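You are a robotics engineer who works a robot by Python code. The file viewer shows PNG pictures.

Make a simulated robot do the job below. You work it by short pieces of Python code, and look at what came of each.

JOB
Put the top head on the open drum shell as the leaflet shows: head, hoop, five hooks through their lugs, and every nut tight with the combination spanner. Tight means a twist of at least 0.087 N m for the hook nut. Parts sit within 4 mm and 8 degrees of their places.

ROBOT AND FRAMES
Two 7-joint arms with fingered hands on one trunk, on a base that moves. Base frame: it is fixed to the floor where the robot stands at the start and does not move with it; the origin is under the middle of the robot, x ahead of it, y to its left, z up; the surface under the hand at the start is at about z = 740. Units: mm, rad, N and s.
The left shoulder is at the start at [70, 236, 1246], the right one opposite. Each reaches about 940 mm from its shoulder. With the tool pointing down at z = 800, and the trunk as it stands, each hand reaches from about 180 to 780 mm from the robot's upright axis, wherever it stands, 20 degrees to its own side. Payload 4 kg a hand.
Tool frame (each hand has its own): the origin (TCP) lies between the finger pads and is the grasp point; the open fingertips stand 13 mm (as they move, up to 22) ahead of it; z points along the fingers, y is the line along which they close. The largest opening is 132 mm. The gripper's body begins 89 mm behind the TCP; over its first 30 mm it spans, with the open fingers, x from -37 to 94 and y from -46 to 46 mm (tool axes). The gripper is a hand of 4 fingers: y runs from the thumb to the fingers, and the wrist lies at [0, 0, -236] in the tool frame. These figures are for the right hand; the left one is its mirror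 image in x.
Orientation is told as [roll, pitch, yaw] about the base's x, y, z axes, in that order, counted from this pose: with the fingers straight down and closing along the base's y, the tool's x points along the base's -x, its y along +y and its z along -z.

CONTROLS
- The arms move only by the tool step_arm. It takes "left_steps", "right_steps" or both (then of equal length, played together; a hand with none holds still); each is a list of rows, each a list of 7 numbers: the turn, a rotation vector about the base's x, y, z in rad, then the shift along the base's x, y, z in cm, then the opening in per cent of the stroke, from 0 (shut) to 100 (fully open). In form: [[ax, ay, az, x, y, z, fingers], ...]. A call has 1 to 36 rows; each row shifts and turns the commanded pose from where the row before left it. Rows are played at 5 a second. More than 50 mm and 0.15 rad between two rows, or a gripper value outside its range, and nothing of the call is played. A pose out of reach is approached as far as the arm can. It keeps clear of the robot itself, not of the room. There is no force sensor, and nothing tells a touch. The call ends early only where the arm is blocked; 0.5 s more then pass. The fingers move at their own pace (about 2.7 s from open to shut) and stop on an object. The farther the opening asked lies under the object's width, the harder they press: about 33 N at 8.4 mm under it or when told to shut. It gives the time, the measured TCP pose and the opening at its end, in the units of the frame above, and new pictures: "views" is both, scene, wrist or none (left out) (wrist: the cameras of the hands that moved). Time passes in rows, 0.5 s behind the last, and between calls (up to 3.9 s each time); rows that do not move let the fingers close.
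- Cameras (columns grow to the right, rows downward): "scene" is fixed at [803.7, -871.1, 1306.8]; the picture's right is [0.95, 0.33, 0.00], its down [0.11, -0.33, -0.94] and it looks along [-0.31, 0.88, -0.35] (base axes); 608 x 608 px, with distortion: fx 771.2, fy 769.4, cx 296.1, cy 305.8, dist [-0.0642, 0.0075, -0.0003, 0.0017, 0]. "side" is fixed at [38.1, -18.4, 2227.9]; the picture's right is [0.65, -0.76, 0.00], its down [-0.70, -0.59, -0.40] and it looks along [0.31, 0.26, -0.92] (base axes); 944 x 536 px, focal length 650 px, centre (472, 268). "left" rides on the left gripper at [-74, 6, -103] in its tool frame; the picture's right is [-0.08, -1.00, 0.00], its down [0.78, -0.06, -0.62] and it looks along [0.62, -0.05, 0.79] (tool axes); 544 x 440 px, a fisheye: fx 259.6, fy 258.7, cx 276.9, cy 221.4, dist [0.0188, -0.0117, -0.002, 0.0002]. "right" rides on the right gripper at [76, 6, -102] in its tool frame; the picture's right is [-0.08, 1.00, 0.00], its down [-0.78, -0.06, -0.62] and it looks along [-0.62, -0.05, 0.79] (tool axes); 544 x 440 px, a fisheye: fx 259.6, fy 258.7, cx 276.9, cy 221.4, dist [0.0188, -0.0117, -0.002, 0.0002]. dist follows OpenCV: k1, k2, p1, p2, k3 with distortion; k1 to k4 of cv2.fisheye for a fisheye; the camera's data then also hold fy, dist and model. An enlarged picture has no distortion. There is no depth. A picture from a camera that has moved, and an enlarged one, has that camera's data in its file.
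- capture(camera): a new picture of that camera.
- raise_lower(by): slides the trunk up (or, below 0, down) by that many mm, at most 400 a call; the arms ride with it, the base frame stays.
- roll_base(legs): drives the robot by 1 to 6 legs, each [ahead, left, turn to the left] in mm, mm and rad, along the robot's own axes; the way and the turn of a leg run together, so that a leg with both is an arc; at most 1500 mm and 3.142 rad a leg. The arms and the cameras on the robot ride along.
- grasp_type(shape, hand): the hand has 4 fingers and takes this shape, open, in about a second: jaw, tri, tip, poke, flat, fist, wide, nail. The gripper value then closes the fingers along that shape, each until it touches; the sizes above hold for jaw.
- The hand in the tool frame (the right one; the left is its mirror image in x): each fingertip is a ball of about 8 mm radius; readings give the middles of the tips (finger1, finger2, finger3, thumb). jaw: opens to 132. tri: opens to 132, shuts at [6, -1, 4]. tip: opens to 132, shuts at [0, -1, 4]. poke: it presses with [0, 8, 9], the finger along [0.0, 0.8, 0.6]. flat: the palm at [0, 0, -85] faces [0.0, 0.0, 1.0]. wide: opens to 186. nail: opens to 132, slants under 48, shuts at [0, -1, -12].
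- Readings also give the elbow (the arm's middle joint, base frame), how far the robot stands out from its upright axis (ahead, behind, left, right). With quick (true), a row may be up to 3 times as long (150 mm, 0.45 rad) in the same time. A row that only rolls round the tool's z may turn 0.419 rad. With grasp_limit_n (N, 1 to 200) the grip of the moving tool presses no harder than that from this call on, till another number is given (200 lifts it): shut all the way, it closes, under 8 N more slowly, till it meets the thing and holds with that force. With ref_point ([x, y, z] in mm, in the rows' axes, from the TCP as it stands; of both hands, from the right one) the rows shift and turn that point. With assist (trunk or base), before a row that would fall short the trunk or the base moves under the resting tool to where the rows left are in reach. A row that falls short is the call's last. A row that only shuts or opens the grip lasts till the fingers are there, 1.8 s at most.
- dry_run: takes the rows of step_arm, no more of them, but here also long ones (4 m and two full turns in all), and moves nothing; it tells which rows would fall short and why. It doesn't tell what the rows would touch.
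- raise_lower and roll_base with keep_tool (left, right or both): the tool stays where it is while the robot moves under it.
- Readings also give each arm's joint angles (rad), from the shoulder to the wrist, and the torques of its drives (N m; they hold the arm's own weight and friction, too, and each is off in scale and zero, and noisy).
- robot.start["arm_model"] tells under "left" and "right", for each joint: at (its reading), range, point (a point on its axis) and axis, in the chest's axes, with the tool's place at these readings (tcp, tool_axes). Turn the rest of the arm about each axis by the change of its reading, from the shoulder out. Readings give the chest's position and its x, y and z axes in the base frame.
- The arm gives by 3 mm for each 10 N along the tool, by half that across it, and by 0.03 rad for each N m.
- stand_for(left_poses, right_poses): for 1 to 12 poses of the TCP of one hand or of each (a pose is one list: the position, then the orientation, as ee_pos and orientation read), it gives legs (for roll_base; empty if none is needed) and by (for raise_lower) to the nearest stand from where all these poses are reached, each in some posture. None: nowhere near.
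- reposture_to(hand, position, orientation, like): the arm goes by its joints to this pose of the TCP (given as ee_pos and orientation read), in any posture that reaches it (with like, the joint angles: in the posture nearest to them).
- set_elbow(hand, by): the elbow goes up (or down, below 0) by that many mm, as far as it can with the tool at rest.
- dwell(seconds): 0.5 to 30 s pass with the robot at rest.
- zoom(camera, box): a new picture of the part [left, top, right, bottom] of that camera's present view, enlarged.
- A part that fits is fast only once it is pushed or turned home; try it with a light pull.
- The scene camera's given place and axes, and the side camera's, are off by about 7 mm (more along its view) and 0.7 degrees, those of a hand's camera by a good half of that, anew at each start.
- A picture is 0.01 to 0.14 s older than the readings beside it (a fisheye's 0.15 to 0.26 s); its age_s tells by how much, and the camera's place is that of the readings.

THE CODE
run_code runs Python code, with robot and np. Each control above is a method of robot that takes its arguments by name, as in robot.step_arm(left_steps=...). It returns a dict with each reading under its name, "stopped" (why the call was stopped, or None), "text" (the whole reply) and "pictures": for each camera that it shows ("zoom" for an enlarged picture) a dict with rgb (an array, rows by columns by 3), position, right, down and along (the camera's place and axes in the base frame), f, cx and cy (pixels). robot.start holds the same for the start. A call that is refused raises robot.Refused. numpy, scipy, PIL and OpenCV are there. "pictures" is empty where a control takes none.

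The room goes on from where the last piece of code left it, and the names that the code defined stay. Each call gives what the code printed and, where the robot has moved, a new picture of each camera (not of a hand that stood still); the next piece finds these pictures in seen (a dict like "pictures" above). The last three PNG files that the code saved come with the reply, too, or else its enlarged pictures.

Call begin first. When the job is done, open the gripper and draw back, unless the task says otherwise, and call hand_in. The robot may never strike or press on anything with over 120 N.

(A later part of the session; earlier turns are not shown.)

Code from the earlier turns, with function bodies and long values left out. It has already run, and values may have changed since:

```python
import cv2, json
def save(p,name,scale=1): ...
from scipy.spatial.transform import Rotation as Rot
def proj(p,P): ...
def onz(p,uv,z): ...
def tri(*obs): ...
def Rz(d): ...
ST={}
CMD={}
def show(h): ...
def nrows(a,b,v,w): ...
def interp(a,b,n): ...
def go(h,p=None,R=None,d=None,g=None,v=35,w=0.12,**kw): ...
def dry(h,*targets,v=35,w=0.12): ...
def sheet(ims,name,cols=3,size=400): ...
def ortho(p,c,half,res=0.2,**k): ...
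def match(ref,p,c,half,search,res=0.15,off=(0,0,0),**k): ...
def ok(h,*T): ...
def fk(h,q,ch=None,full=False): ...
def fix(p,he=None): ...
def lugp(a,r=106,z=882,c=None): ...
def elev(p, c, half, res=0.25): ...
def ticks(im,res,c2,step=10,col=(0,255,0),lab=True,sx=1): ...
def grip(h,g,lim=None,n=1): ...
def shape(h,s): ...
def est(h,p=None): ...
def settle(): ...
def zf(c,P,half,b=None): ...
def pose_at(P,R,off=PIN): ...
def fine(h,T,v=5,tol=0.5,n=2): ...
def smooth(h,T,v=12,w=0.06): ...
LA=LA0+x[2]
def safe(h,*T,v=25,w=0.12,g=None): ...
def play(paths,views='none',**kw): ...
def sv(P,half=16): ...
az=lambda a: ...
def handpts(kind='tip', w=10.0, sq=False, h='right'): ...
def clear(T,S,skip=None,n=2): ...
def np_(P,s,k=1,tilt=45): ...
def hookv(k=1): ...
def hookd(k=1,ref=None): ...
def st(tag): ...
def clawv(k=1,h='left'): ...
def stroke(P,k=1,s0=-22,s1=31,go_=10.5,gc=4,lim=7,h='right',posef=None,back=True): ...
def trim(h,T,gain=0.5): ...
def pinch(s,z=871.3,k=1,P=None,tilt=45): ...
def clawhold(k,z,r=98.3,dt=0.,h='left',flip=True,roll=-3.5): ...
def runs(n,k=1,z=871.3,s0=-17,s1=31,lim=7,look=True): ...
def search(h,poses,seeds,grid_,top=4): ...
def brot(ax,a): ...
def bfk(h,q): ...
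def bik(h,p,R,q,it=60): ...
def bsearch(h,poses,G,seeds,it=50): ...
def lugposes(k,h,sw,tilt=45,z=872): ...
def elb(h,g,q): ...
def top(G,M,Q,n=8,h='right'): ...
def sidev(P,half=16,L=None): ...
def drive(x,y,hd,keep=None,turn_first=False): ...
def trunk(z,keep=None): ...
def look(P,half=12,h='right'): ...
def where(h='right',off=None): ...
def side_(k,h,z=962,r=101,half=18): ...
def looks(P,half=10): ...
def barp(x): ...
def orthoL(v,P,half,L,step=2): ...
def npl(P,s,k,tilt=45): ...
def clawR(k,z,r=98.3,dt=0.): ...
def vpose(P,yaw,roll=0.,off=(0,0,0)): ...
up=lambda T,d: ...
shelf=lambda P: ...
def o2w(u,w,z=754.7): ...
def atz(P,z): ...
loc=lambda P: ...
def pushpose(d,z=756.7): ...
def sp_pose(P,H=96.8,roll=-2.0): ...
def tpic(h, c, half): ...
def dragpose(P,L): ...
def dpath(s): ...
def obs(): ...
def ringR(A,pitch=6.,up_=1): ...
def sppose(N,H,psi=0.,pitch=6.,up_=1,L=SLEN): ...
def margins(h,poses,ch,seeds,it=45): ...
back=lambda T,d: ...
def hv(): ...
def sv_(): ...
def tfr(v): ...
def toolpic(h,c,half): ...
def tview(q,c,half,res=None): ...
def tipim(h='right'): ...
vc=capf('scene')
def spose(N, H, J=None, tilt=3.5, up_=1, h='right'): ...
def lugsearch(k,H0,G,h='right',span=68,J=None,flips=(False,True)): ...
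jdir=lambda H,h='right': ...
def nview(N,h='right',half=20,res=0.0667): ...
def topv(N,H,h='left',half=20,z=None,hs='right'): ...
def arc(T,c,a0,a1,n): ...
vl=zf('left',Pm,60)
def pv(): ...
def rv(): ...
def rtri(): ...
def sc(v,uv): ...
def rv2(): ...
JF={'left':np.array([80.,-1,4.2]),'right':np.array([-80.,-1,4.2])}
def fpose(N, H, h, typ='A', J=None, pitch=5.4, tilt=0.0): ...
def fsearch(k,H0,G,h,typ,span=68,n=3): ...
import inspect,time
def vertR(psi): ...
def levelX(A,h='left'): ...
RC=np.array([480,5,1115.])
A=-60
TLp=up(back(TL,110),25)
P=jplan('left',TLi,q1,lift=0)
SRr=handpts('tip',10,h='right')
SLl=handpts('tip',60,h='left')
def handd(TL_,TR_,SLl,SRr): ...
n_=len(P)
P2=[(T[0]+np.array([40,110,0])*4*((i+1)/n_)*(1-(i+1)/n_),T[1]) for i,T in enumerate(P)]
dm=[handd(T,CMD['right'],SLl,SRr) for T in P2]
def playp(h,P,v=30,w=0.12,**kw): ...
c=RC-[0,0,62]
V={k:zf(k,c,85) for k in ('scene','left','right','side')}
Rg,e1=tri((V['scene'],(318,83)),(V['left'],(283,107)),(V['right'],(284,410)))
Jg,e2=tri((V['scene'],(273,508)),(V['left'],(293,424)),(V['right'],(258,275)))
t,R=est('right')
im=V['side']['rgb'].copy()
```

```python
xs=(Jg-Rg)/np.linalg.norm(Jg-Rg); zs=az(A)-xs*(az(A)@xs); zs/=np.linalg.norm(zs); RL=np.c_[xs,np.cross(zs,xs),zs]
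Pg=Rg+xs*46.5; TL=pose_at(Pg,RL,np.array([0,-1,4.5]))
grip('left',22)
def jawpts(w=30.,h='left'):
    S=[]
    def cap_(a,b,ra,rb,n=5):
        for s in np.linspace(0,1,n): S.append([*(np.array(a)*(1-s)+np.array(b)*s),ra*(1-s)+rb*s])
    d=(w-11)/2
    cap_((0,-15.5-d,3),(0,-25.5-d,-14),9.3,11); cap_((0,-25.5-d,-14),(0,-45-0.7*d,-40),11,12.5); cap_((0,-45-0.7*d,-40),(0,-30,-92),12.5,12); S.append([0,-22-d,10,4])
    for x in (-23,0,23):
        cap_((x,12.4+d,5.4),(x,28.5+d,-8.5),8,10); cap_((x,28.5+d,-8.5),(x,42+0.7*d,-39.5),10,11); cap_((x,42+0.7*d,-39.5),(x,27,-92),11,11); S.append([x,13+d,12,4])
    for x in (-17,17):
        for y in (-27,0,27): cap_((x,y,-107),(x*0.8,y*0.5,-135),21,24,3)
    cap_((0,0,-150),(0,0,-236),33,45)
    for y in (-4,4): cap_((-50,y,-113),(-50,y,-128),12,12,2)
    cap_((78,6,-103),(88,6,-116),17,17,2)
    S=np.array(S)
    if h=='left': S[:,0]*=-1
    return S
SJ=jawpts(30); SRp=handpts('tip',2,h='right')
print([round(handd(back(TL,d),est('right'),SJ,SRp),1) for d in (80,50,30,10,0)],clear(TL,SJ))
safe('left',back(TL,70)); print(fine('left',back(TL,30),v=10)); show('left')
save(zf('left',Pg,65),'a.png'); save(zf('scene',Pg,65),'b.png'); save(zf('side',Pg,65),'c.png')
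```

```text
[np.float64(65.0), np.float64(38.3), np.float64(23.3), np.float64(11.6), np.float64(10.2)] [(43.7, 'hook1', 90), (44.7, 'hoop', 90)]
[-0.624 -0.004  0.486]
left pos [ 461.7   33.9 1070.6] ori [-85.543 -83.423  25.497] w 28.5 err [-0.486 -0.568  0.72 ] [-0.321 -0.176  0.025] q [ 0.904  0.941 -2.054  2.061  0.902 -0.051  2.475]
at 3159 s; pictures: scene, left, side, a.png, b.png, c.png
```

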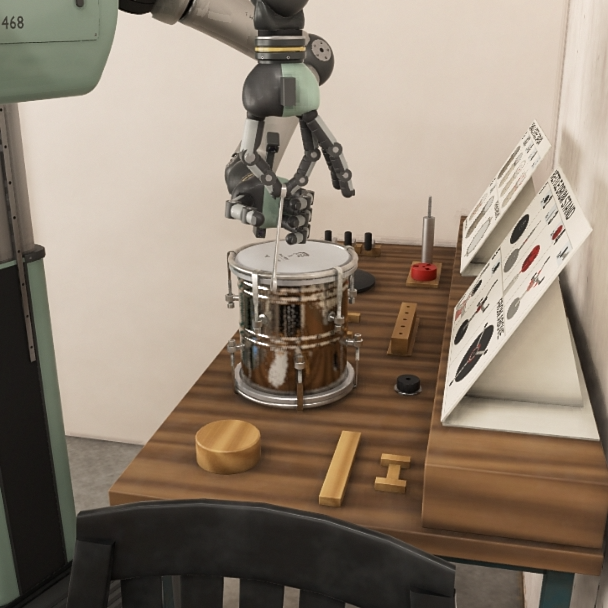

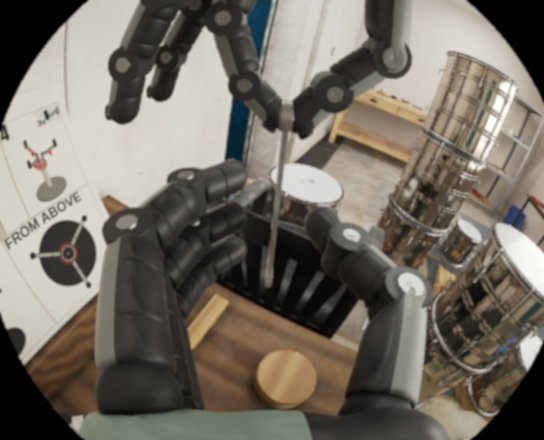

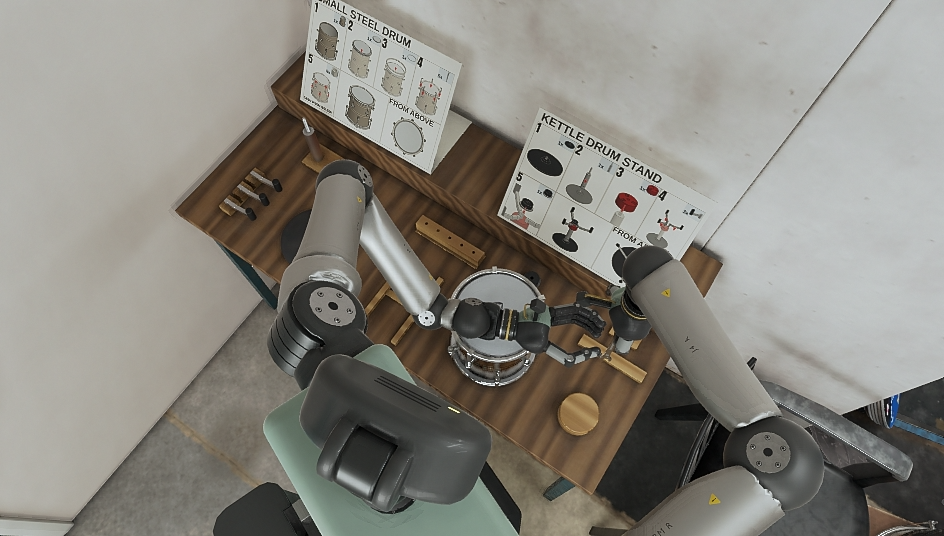

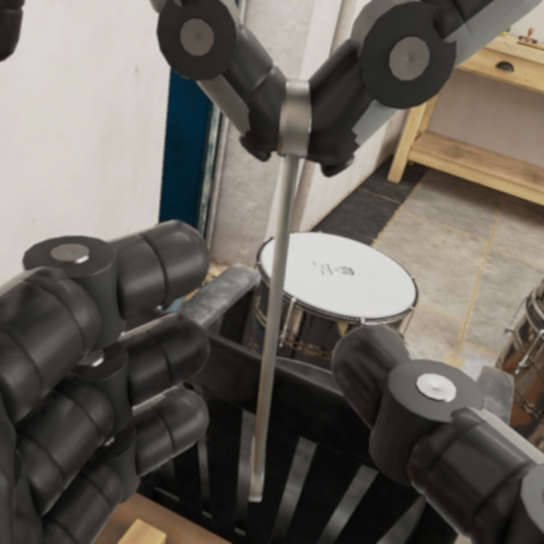

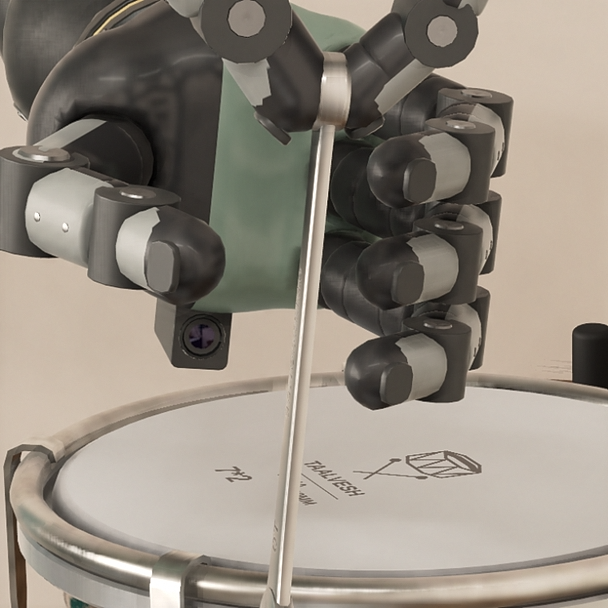

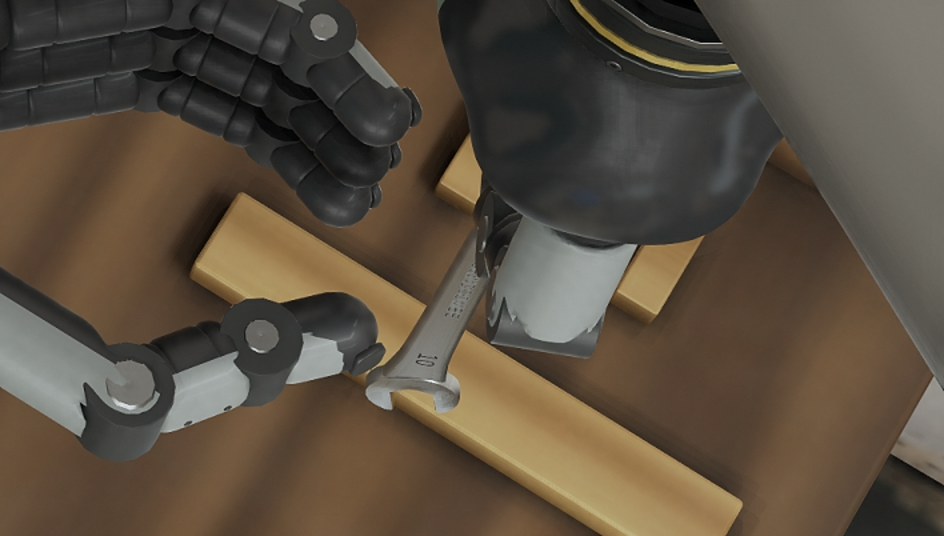

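```python
print(fine('left',TL,v=8)); grip('left',10); settle(); show('left'); print([ (k,ST[k]) for k in ST if 'left' in k and ('finger' in k or 'tip' in k)])
vs=zf('side',Pg,45); t,R=est('left')
o=ortho(vs,Pg,40,0.1,ex=R[:,2],ey=R[:,0])
save(ticks(o,0.1,0,5,lab=False),'c.png')
save(zf('left',Pg,50),'a.png'); save(zf('right',Pg,45),'b.png')
```

```text
[-0.387 -0.068 -0.85 ]
left pos [ 476.3    7.2 1068.9] ori [-81.36  -83.251  21.314] w 11.5 err [-0.838 -1.264 -0.522] [ 0.057  0.175 -0.002] q [ 0.916  0.878 -2.012  2.016  0.864 -0.103  2.503]
[('left_fingertips', [[-22.2, 14.9, 5.7], [0.4, 15.1, 5.7], [23.1, 14.2, 5.3], [0.4, -16.2, 4.2]])]
at 3164 s; pictures: scene, left, side, c.png, a.png, b.png
```

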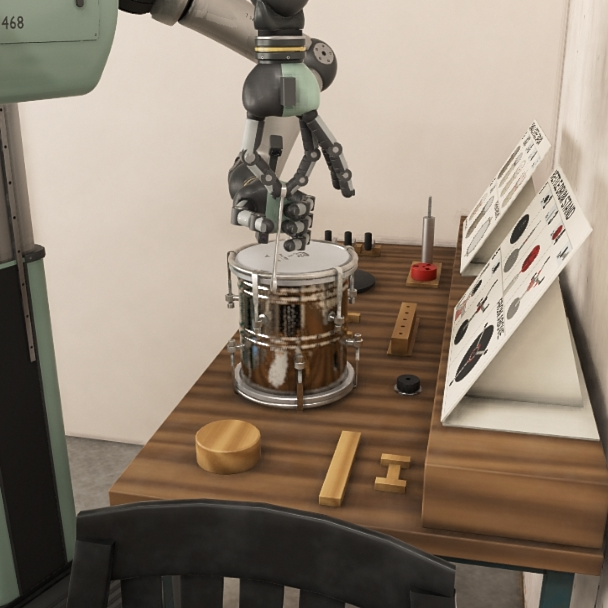

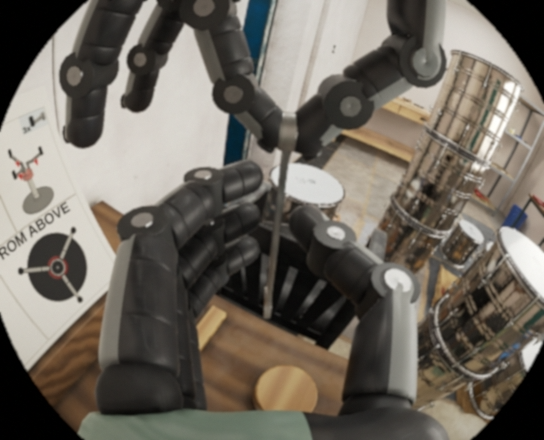

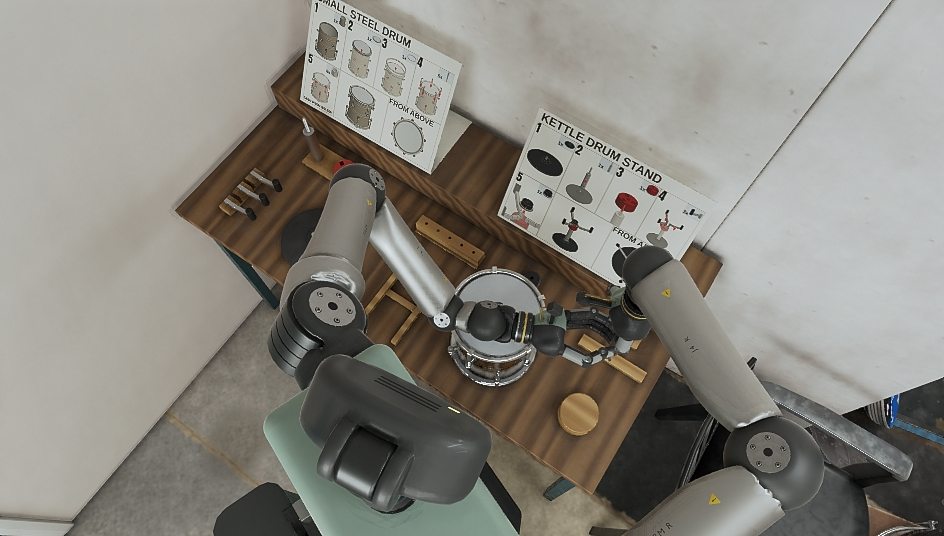

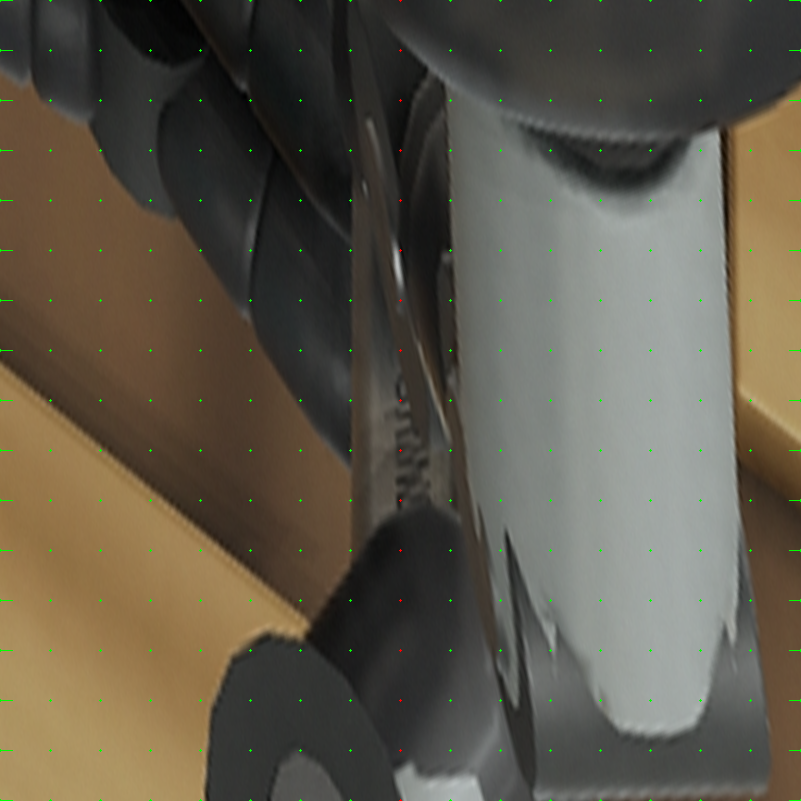

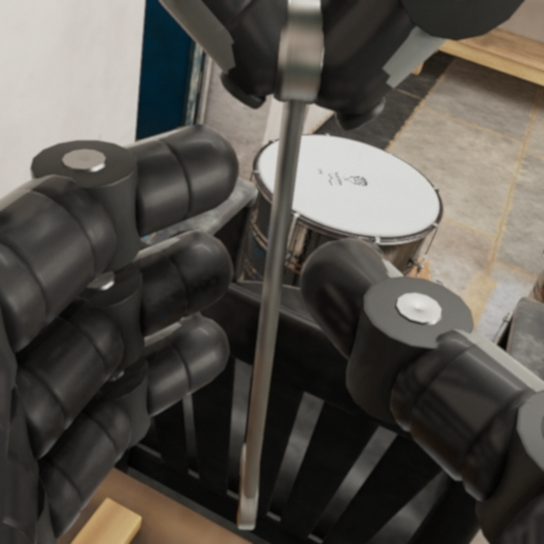

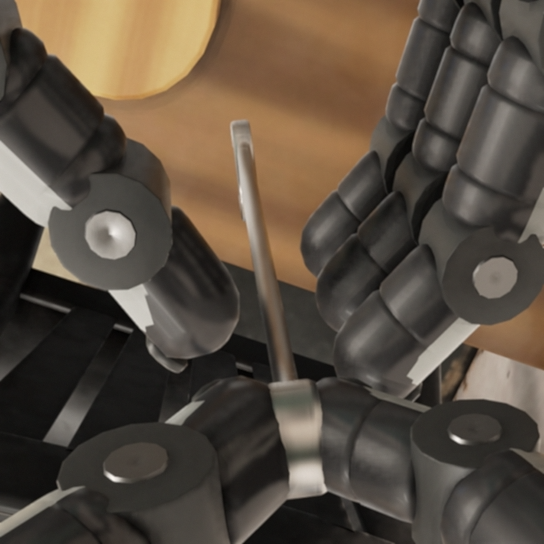

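```python
grip('left',0,lim=14,n=3); settle(); show('left'); print(ST['left_fingertips'])
vs=zf('side',Pg,45); t,R=est('left')
o=ortho(vs,Pg,40,0.1,ex=R[:,2],ey=R[:,0])
sheet([ticks(o,0.1,0,5,lab=False),zf('left',Pg,50),zf('right',Pg,45),zf('scene',Pg,60)],'a.png',2,550)
```

```text
left pos [ 476.3    7.  1069. ] ori [-81.016 -83.308  21.085] w 0.3 err [-0.838 -1.464 -0.422] [0.115 0.136 0.11 ] q [ 0.916  0.878 -2.012  2.016  0.864 -0.105  2.503]
[[-23.0, 6.8, 4.7], [-0.1, 7.1, 5.0], [22.8, 7.3, 5.4], [0.2, -8.2, 3.6]]
at 3166 s; pictures: scene, left, side, a.png
```

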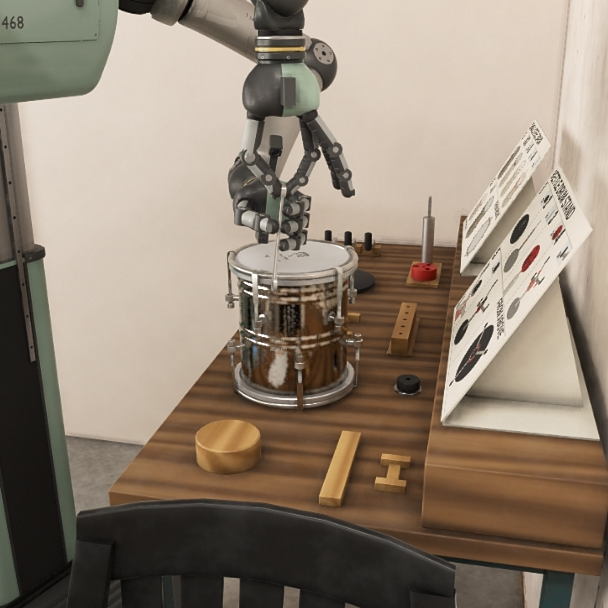

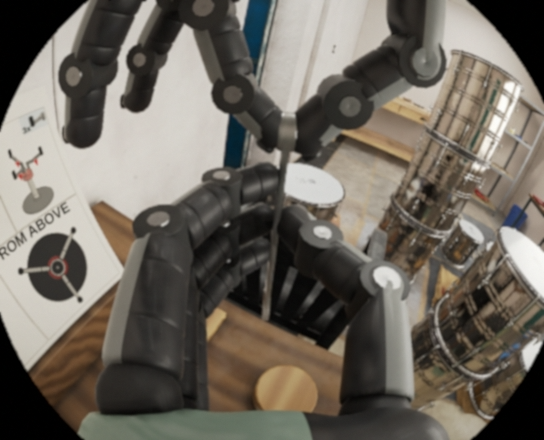

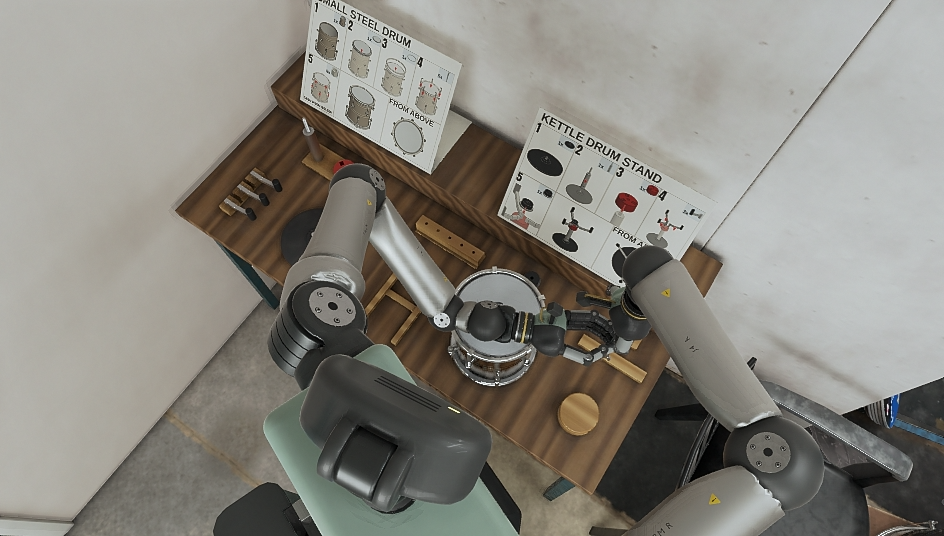

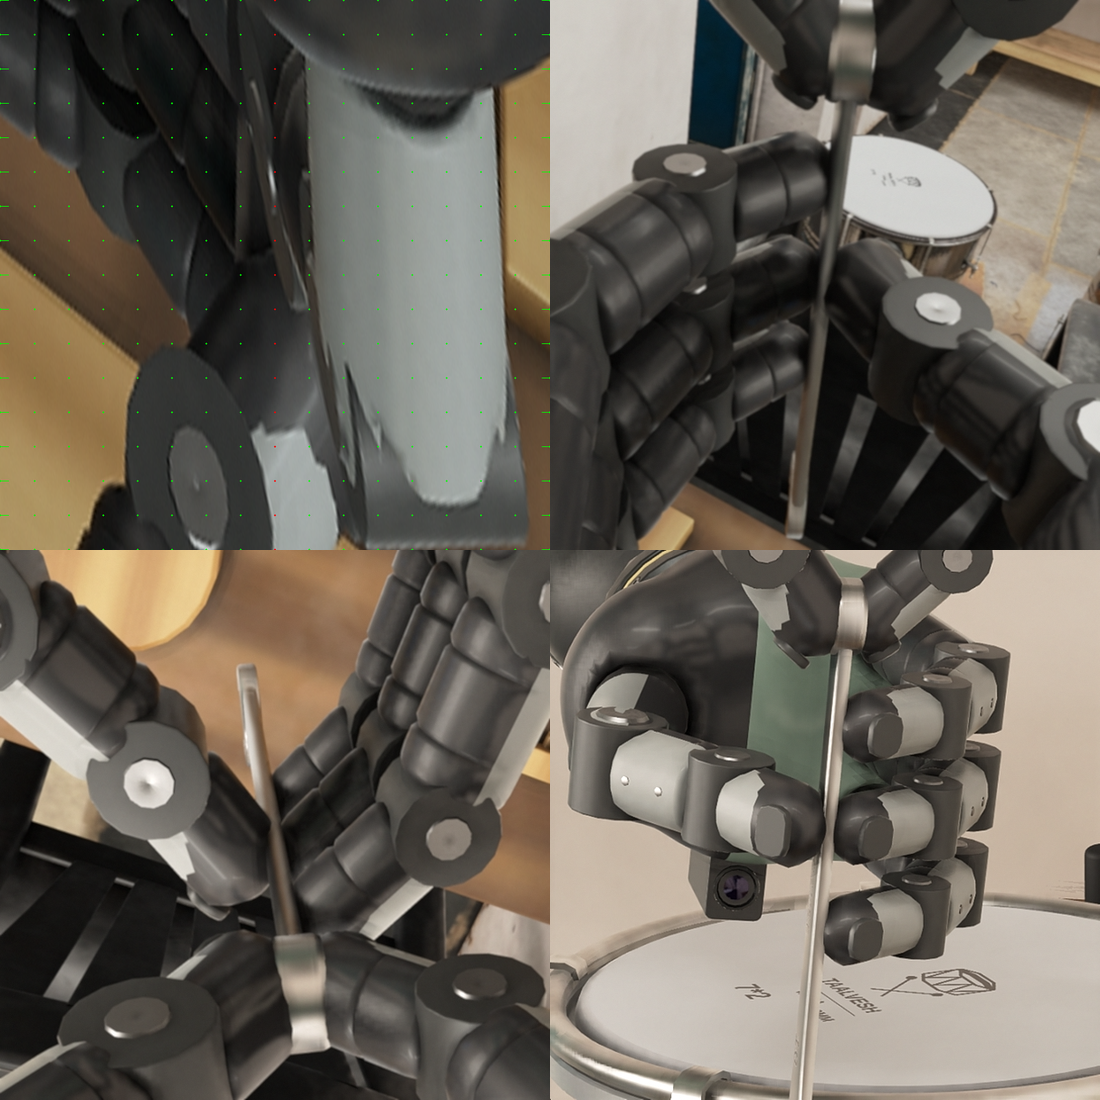

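```python
ims=[]
for g in (2.7,5.1,7.6,11,16):
    grip('right',g,n=2)
settle(); ims.append(zf('scene',Pg,75)); ims.append(zf('left',Pg,60)); print(ST['left_fingertips'],ST['right_grip_width'])
sheet(ims,'a.png',2,550)
```

```text
[[-23.0, 6.8, 4.7], [-0.1, 7.1, 5.0], [22.8, 7.3, 5.4], [0.2, -8.2, 3.6]] 21.3
at 3171 s; pictures: scene, right, side, a.png
```

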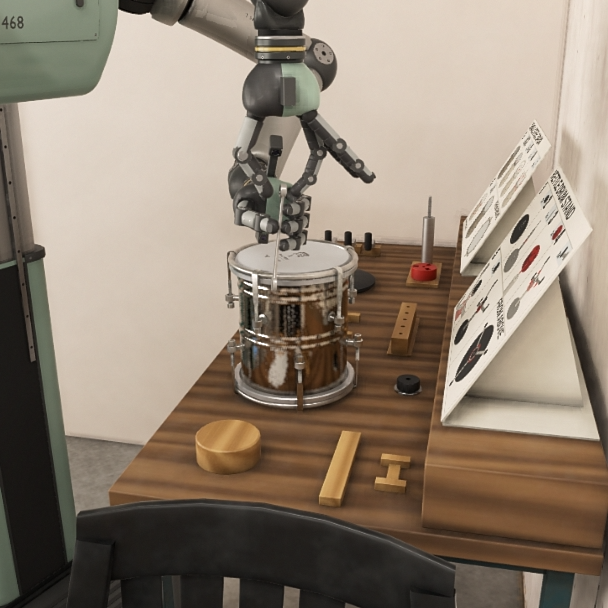

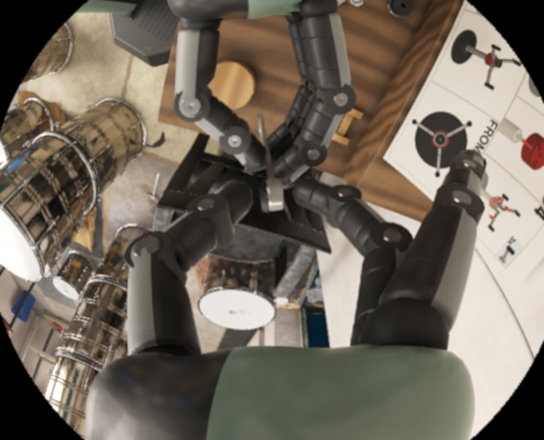

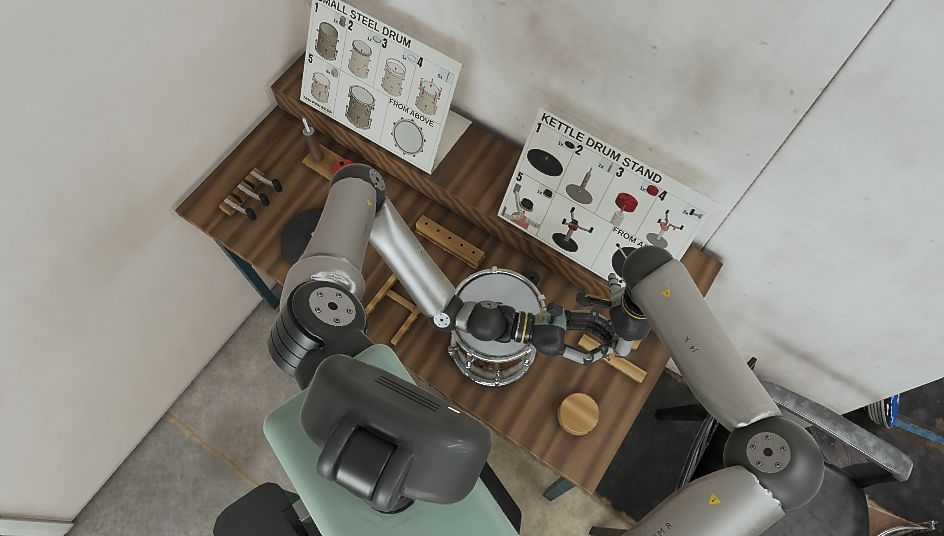

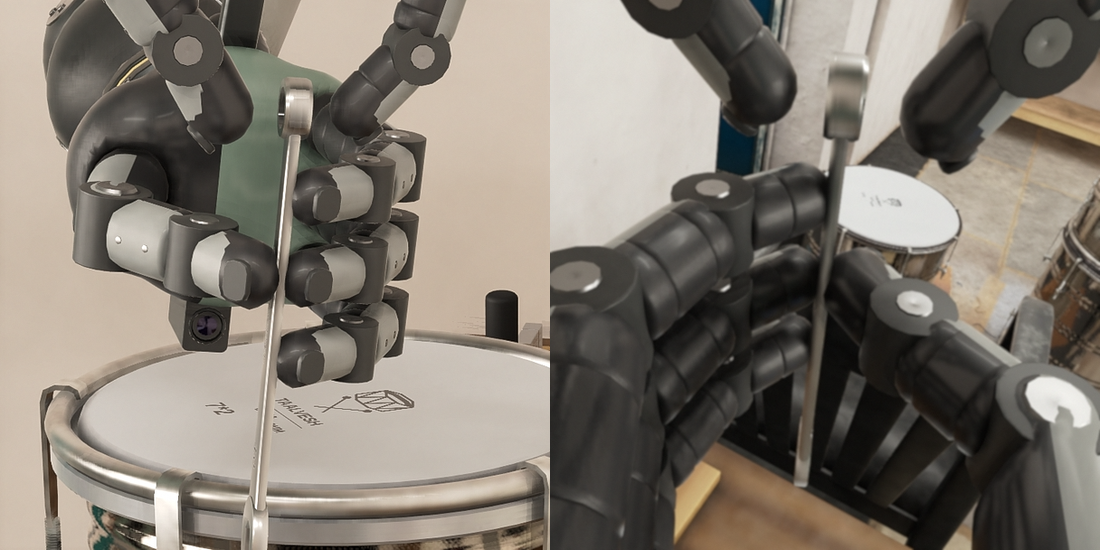

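```python
go('right',d=[0,0,40],v=12); 
Tq=(np.array([470,-110,1230.]),vertR(20)); safe('right',(np.array([480,-60,1220.]),vertR(-50)),Tq)
Rl=ringR(-60,5.4,-1); Tl=(CMD['left'][0]+[0,0,10],Rl)
P=interp(CMD['left'],Tl,16); print([clear(T,jawpts(2),n=1)[0][0] for T in P[::3]])
assert ok('left',*P); play({'left':P}); settle(); show('left'); print(ST['left_fingertips'])
t,R=est('left'); c=t+R@[15,-1,4.5]
vs=zf('side',c,85); vc=zf('scene',c,85); vl=zf('left',t+R@[77,-1,4.5],25)
save(ticks(ortho(vs,c,80,0.16,ex=R[:,0],ey=-R[:,2]),0.16,0,10,lab=False),'a.png'); save(vc,'b.png'); save(vl,'c.png')
```

```text
[44.6, 51.7, 64.1, 68.0, 72.0, 78.0]
left hand would fall short: row 14, 15, 16 (row 14: the arm would meet the robot's body; short by 1.0 mm and 0.07 rad; another posture of the arm reaches the last pose; with assist the robot looks for a place from which the rows are in reach)
left fingertips at the last pose, as now bent (base frame): [[498.0, 17.0, 1072.0], [479.0, 6.0, 1072.0], [459.0, -6.0, 1071.0], [478.0, 6.0, 1088.0]]
Traceback (most recent call last):
  File "code426", line 5, in <module>
    assert ok('left',*P); play({'left':P}); settle(); show('left'); print(ST['left_fingertips'])
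           ~~^^^^^^^^^^^
AssertionError
at 3176 s; pictures: scene, right, side
```

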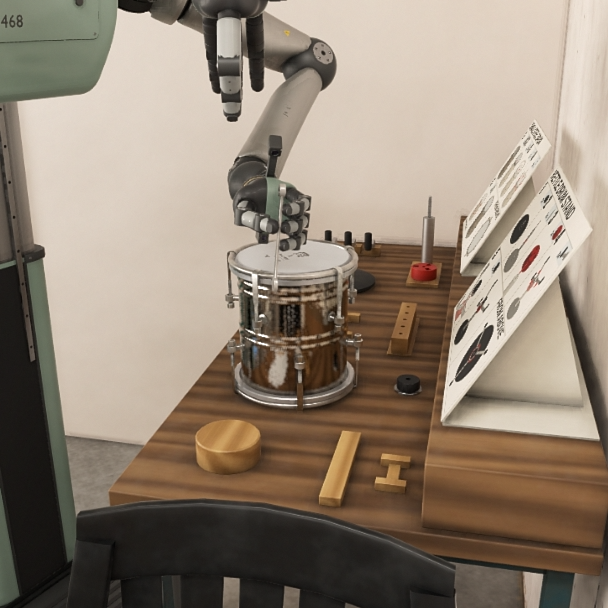

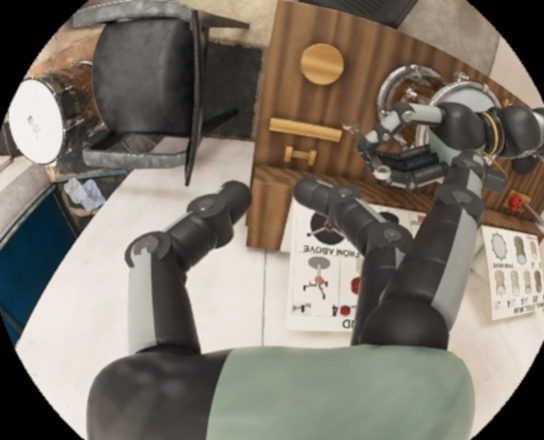

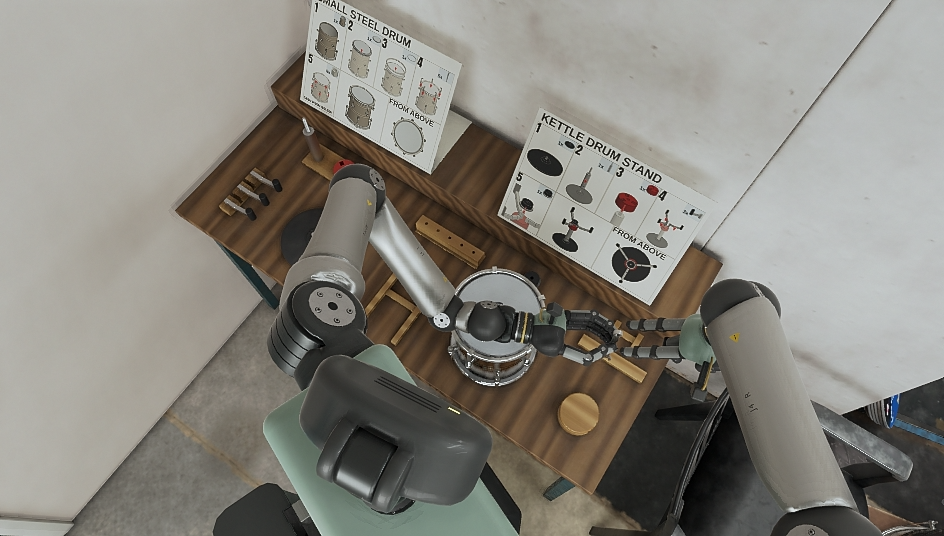

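```python
q0=np.array(ST['left_joint angles']); f=fk('left',q0,full=True); print(f[3][6]@f[1], q0)
fr=fk('right',np.array(ST['right_joint angles']),full=True); print(fr[3][6]@fr[1])
JF['left']=np.array([77,-1,4.5])
G=[(x,y,z,hd) for x in (-40,0,40) for y in (100,180,260) for z in (1230,1300,1370) for hd in (0,10,20,30)]
fsearch(3,3,G,'left','A',n=8)
```

```text
[-0. -0. -1.] [ 0.913  0.876 -2.014  2.009  0.867 -0.098  2.498]
[ 0. -0.  1.]
Traceback (most recent call last):
  File "code427", line 5, in <module>
    fsearch(3,3,G,'left','A',n=8)
    ~~~~~~~^^^^^^^^^^^^^^^^^^^^^^
  File "code410", line 24, in fsearch
    if good.any(): MC[good],QC[good]=bsearch(o,[clawhold(k,962,h=o,flip=(o=='right'))],G[good],SL+[[1.8,0.3,-2,1.8,-1.1,0,2.5],[1.8,0.3,-2,1.8,-1.1,0,-2.5]],35)
                                                                                       ~^^^^^^
TypeError: only integer scalar arrays can be converted to a scalar index
at 3176 s; pictures: none, as the robot has not moved
```

```python
G=np.array(G,float)
fsearch(3,3,G,'left','A',n=10)
```

```text
3 3 [ -40.  180. 1230.   10.] m 0.63 0.37 [ 1.1  0.4 -1.8  0.7  0.4  1.3 -1.8] [ 0.7  0.9 -1.7  1.9  0.8 -0.3 -2.3] [ 2.  -0.  -2.1  1.5 -1.1  0.5 -2.2] [ 262.  573. 1074.] [ 107.  694. 1045.] [ 373.   53. 1375.]
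3 3 [   0.  180. 1230.   20.] m 0.61 0.41 [ 1.1  0.2 -1.9  0.7  0.3  1.3 -1.8] [ 0.8  0.8 -1.8  1.9  0.7 -0.3 -2.3] [ 2.1  0.2 -2.2  1.8 -1.1  0.4 -2. ] [ 260.  571. 1074.] [  88.  692. 1030.] [ 446.   46. 1396.]
3 3 [  40.  180. 1300.   20.] m 0.58 0.42 [ 1.   0.2 -1.9  0.6  0.4  1.4 -1.9] [ 0.6  0.7 -1.8  1.8  0.8 -0.1 -2.4] [ 2.   0.2 -2.1  1.9 -1.   0.2 -1.9] [ 282.  559. 1106.] [  98.  672. 1065.] [ 505.   63. 1419.]
3 3 [  40.  100. 1230.   20.] m 0.57 0.38 [ 1.1  0.4 -1.9  0.8  0.4  1.4 -1.8] [ 0.8  1.  -1.8  1.9  0.7 -0.1 -2.3] [ 2.1 -0.  -2.1  1.7 -1.1  0.4 -1.9] [ 267.  549. 1084.] [  73.  650. 1069.] [ 466.   40. 1388.]
3 3 [ -40.  260. 1230.   10.] m 0.57 0.39 [ 1.1  0.3 -1.9  0.8  0.3  1.2 -1.8] [ 0.7  0.7 -1.7  1.9  0.9 -0.4 -2.4] [ 2.1  0.2 -2.2  1.7 -1.1  0.4 -2.2] [ 274.  631. 1076.] [ 134.  727. 1006.] [ 380.   59. 1390.]
3 3 [   0.  180. 1300.   10.] m 0.56 0.38 [ 1.   0.3 -1.8  0.6  0.4  1.4 -1.9] [ 0.5  0.8 -1.7  1.7  0.9 -0.1 -2.3] [ 1.9 -0.  -2.1  1.6 -1.1  0.3 -2.1] [ 283.  560. 1105.] [ 118.  675. 1076.] [ 431.   53. 1400.]
3 3 [   0.  180. 1230.   10.] m 0.53 0.38 [ 1.1  0.5 -1.9  1.   0.4  1.2 -1.9] [ 0.6  0.9 -1.7  2.   0.9 -0.3 -2.4] [ 2.1 -0.  -2.1  1.6 -1.1  0.4 -2.1] [ 282.  619. 1092.] [ 121.  702. 1041.] [ 410.   47. 1386.]
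3 3 [  40.  180. 1230.   20.] m 0.53 0.43 [ 1.2  0.4 -2.   1.   0.3  1.2 -1.9] [ 0.7  0.8 -1.8  2.   0.8 -0.2 -2.4] [ 2.1  0.2 -2.1  1.9 -1.   0.4 -1.9] [ 279.  619. 1091.] [  98.  699. 1027.] [ 481.   49. 1405.]
3 3 [   0.  260. 1230.   20.] m 0.53 0.37 [ 1.1  0.1 -1.9  0.8  0.3  1.2 -1.9] [ 0.7  0.6 -1.8  1.9  0.8 -0.4 -2.5] [ 2.2  0.4 -2.2  2.  -1.1  0.3 -2. ] [ 272.  629. 1076.] [116. 725. 994.] [ 453.   48. 1396.]
3 3 [   0.  260. 1300.   10.] m 0.52 0.41 [ 1.   0.3 -1.9  0.7  0.4  1.2 -1.9] [ 0.5  0.6 -1.7  1.7  0.9 -0.2 -2.5] [ 1.9  0.2 -2.1  1.8 -1.1  0.2 -2.1] [ 294.  619. 1108.] [ 137.  709. 1040.] [ 439.   61. 1413.]
at 3176 s; pictures: none, as the robot has not moved
```

```python
safe('right',(np.array([430,-230,1250.]),vertR(20)))
def spanpts(h='left',J=None):
    J=JF[h] if J is None else J; sg=np.sign(J[0])
    return np.array([[J[0],J[1],J[2],13]]+[[J[0]-sg*s,J[1],J[2],5.5] for s in (20,35,50,65,80,95,110)]+[[J[0]-sg*124,J[1],J[2],9]])
SW=np.r_[jawpts(2),spanpts()]
T0=up(CMD['left'],65); P=[(T0[0],T0[1]@Rz(a)) for a in np.linspace(0,276.5,30)]
Rl=ringR(-60,5.4,-1); P.append((T0[0],Rl)); print(np.degrees(Rot.from_matrix(P[-1][1]@P[-2][1].T).magnitude()))
cl=[clear(T,SW,n=1)[0][0] for T in P]; hd_=[handd(T,CMD['right'],SW,SRr) for T in P]; print(min(cl),min(hd_))
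t=dry('left',*P); print(t)
assert min(cl)>25 and min(hd_)>30 and t.startswith('every')
smooth('left',T0,v=12); playp('left',P[1:],w=0.1); settle(); show('left'); print(ST['left_fingertips'])
t,R=est('left'); c=t+R@[15,-1,4.5]
vs=zf('side',c,85); vc=zf('scene',c,85); vl=zf('left',t+R@[77,-1,4.5],25)
save(ticks(ortho(vs,c,80,0.16,ex=R[:,0],ey=-R[:,2]),0.16,0,10,lab=False),'a.png'); save(vc,'b.png'); save(vl,'c.png')
```

```text
4.5258125100771105
67.3 105.62915875697949
every row is in reach
left fingertips at the last pose, as now bent (base frame): [[498.0, 17.0, 1127.0], [479.0, 6.0, 1127.0], [459.0, -6.0, 1127.0], [478.0, 6.0, 1143.0]]
left pos [ 476.9    9.5 1134.2] ori [-84.339  -0.344  29.966] w 0.2 err [-0.238  1.036 -0.222] [ 0.398 -0.168 -0.034] q [ 1.185  0.963 -2.131  2.234  0.766 -0.3   -2.267]
[[-23.0, 6.8, 4.7], [-0.1, 7.1, 5.0], [23.6, 7.4, 4.9], [0.2, -8.2, 3.6]]
at 3195 s; pictures: scene, right, left, side, a.png, b.png, c.png
```

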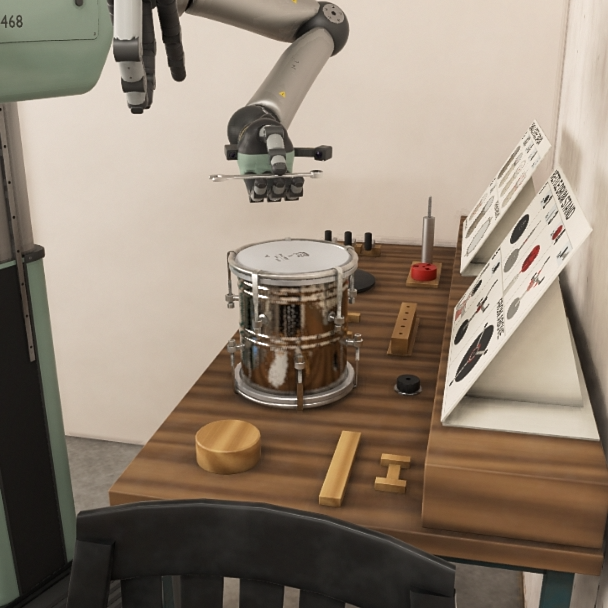

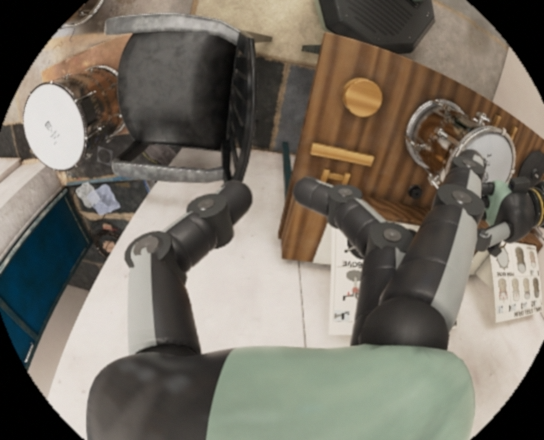

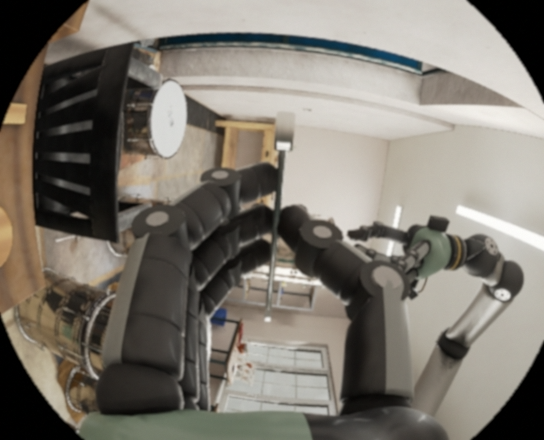

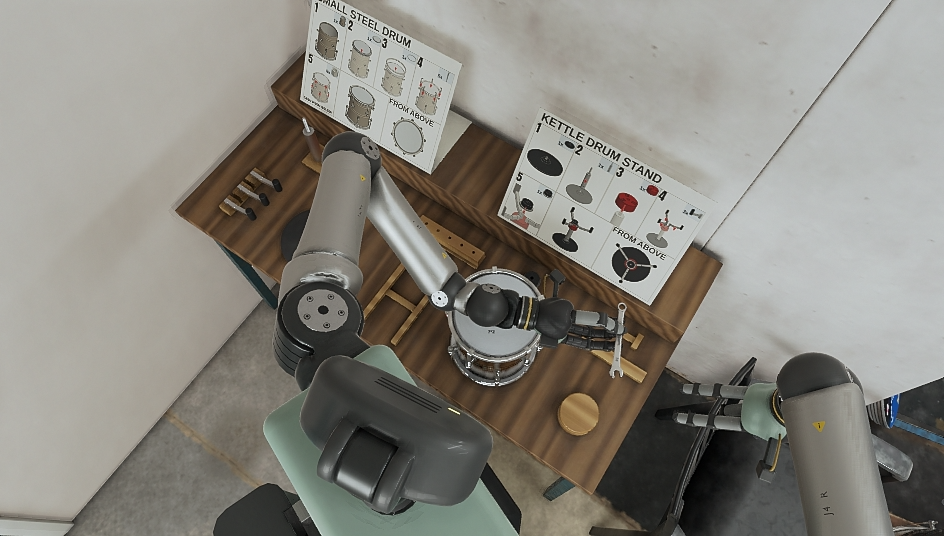

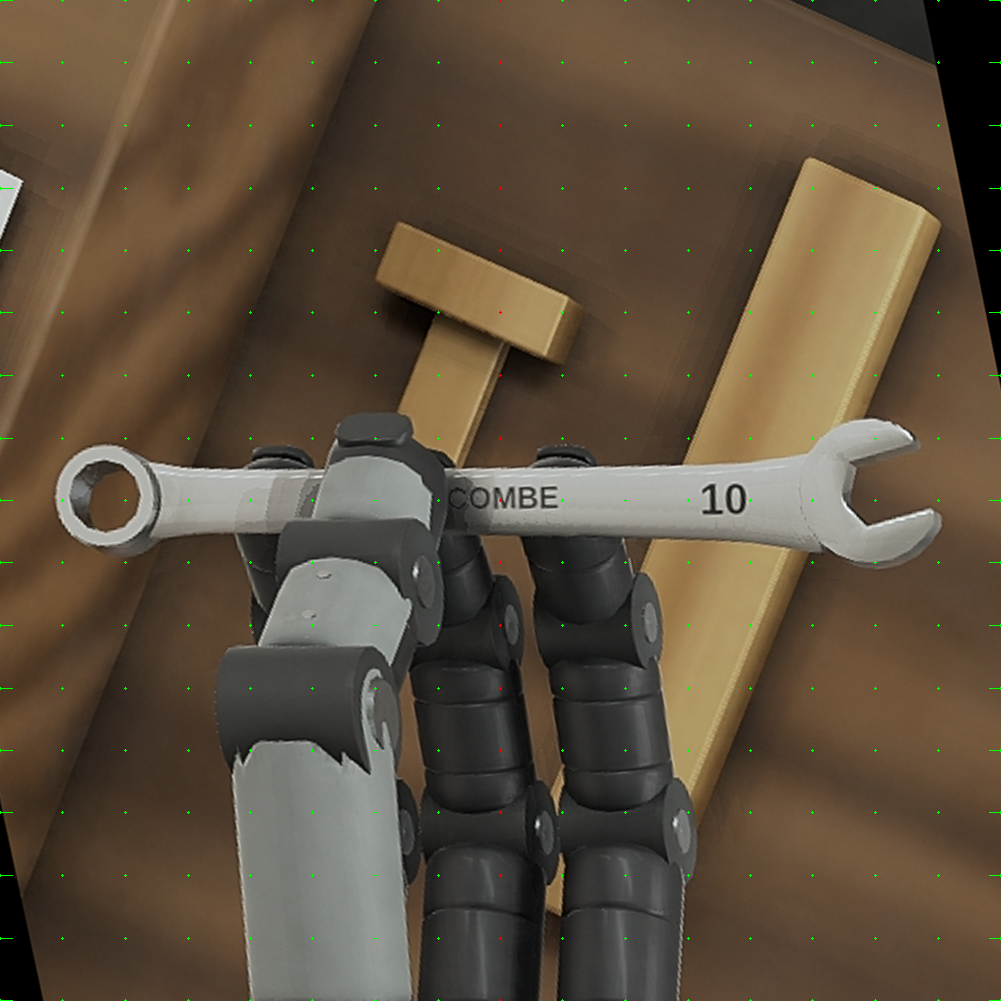

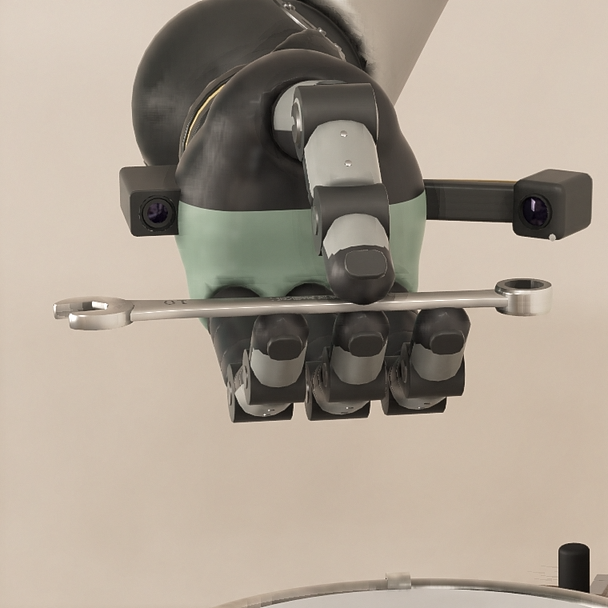

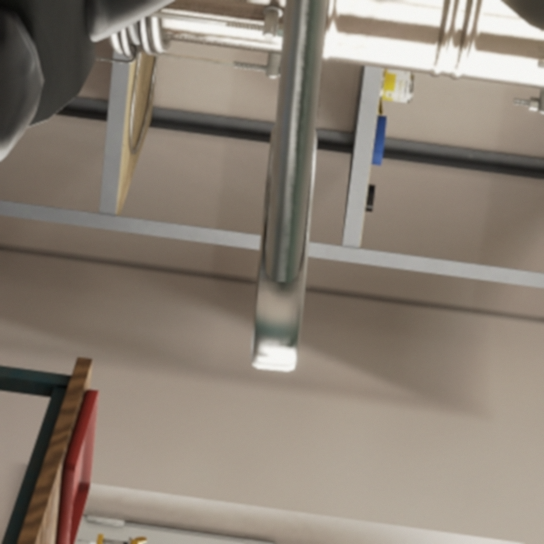

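```python
JF['left']=np.array([77,-0.8,5.9]); PITCH={'left':4.3,'right':4.3}
def envdist(P):
    x,y,z=P.T; out={}
    def box(x0,x1,y0,y1,z1): return np.sqrt(np.maximum(np.maximum(x0-x,x-x1),0)**2+np.maximum(np.maximum(y0-y,y-y1),0)**2+np.maximum(z-z1,0)**2)
    out['shelf']=np.sqrt(np.maximum(682-0.108*y-x,0)**2+np.maximum(z-830,0)**2+np.maximum(-97-y,0)**2)
    a=np.array([698,-6,835.]); b=np.array([661,416,830.]); u=(b-a)/np.linalg.norm(b-a); o=np.array([u[1],-u[0],0]); w=o*np.sin(np.radians(29))+np.array([0,0,np.cos(np.radians(29))])
    s=np.clip((P-a)@u,0,424); t=np.clip((P-a)@w,0,330); out['leaflet']=np.linalg.norm(P-(a+s[:,None]*u+t[:,None]*w),axis=1)
    out['block']=box(528,576,385,575,776); out['H']=box(262,460,413,530,756); out['table']=box(245,900,-140,1000,741); out['puck']=box(366,452,-67,19,778); out['board']=box(552,583,-85,80,755)
    out['chair']=box(330,760,-300,-235,846)
    return out
def eclear(T,S,n=1):
    P=T[0]+S[:,:3]@T[1].T; L=sorted((float((v-S[:,3]).min()),k,int((v-S[:,3]).argmin())) for k,v in envdist(P).items())
    return [(round(a,1),k,i) for a,k,i in L[:n]]
SJ2=jawpts(2); SW=np.r_[SJ2,spanpts()]
N3=lugp(LA[3],105.7,873)
for H in (0,5,10,40,65,70,75):
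    T=fpose(N3,H,'left',pitch=4.3); Tw=(T[0]-jdir(H,'left')*16,T[1]); print(H,clear(T,SJ2,3,1),eclear(T,SW),clear(Tw,SJ2,3,1),eclear(Tw,SW))
drive(0,180,20); show('left'); show('right')
```

```text
0 [(52.1, 'bead', 16)] [(7.4, 'leaflet', 92)] [(65.3, 'low2', 31)] [(-3.4, 'leaflet', 92)]
5 [(52.3, 'hook3', 16)] [(21.5, 'leaflet', 92)] [(65.5, 'hook3', 16)] [(12.6, 'leaflet', 91)]
10 [(52.2, 'hook3', 16)] [(28.0, 'shelf', 91)] [(65.4, 'hook3', 16)] [(27.4, 'shelf', 91)]
40 [(52.1, 'hook3', 16)] [(49.9, 'block', 57)] [(65.3, 'hook3', 16)] [(49.9, 'block', 41)]
65 [(29.5, 'low3', 27)] [(59.1, 'block', 56)] [(44.7, 'low3', 27)] [(58.0, 'block', 57)]
70 [(23.9, 'low3', 27)] [(63.0, 'block', 55)] [(39.1, 'low3', 27)] [(62.4, 'block', 55)]
75 [(14.4, 'lug4', 87)] [(66.7, 'block', 54)] [(29.4, 'lug4', 87)] [(66.6, 'block', 54)]
base None [4.3, 171.7, 0.352] [6.5, 178.2, 1398.3] {}
left pos [ 464.8  385.6 1133.4] ori [-84.397  -0.229  65.145] w 0.2 err [-0.283 -0.346 -0.498] [0. 0. 0.] q [ 1.185  0.962 -2.131  2.234  0.766 -0.302 -2.267]
right pos [ 564.6  162.3 1250.9] ori [ 0.172 -0.229 55.176] w 21.6 err [-0.268 -0.47  -0.334] [0. 0. 0.] q [ 2.403  0.553 -2.255  1.829 -1.213  0.613  0.539]
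at 3198 s; pictures: scene, right, left, side
```

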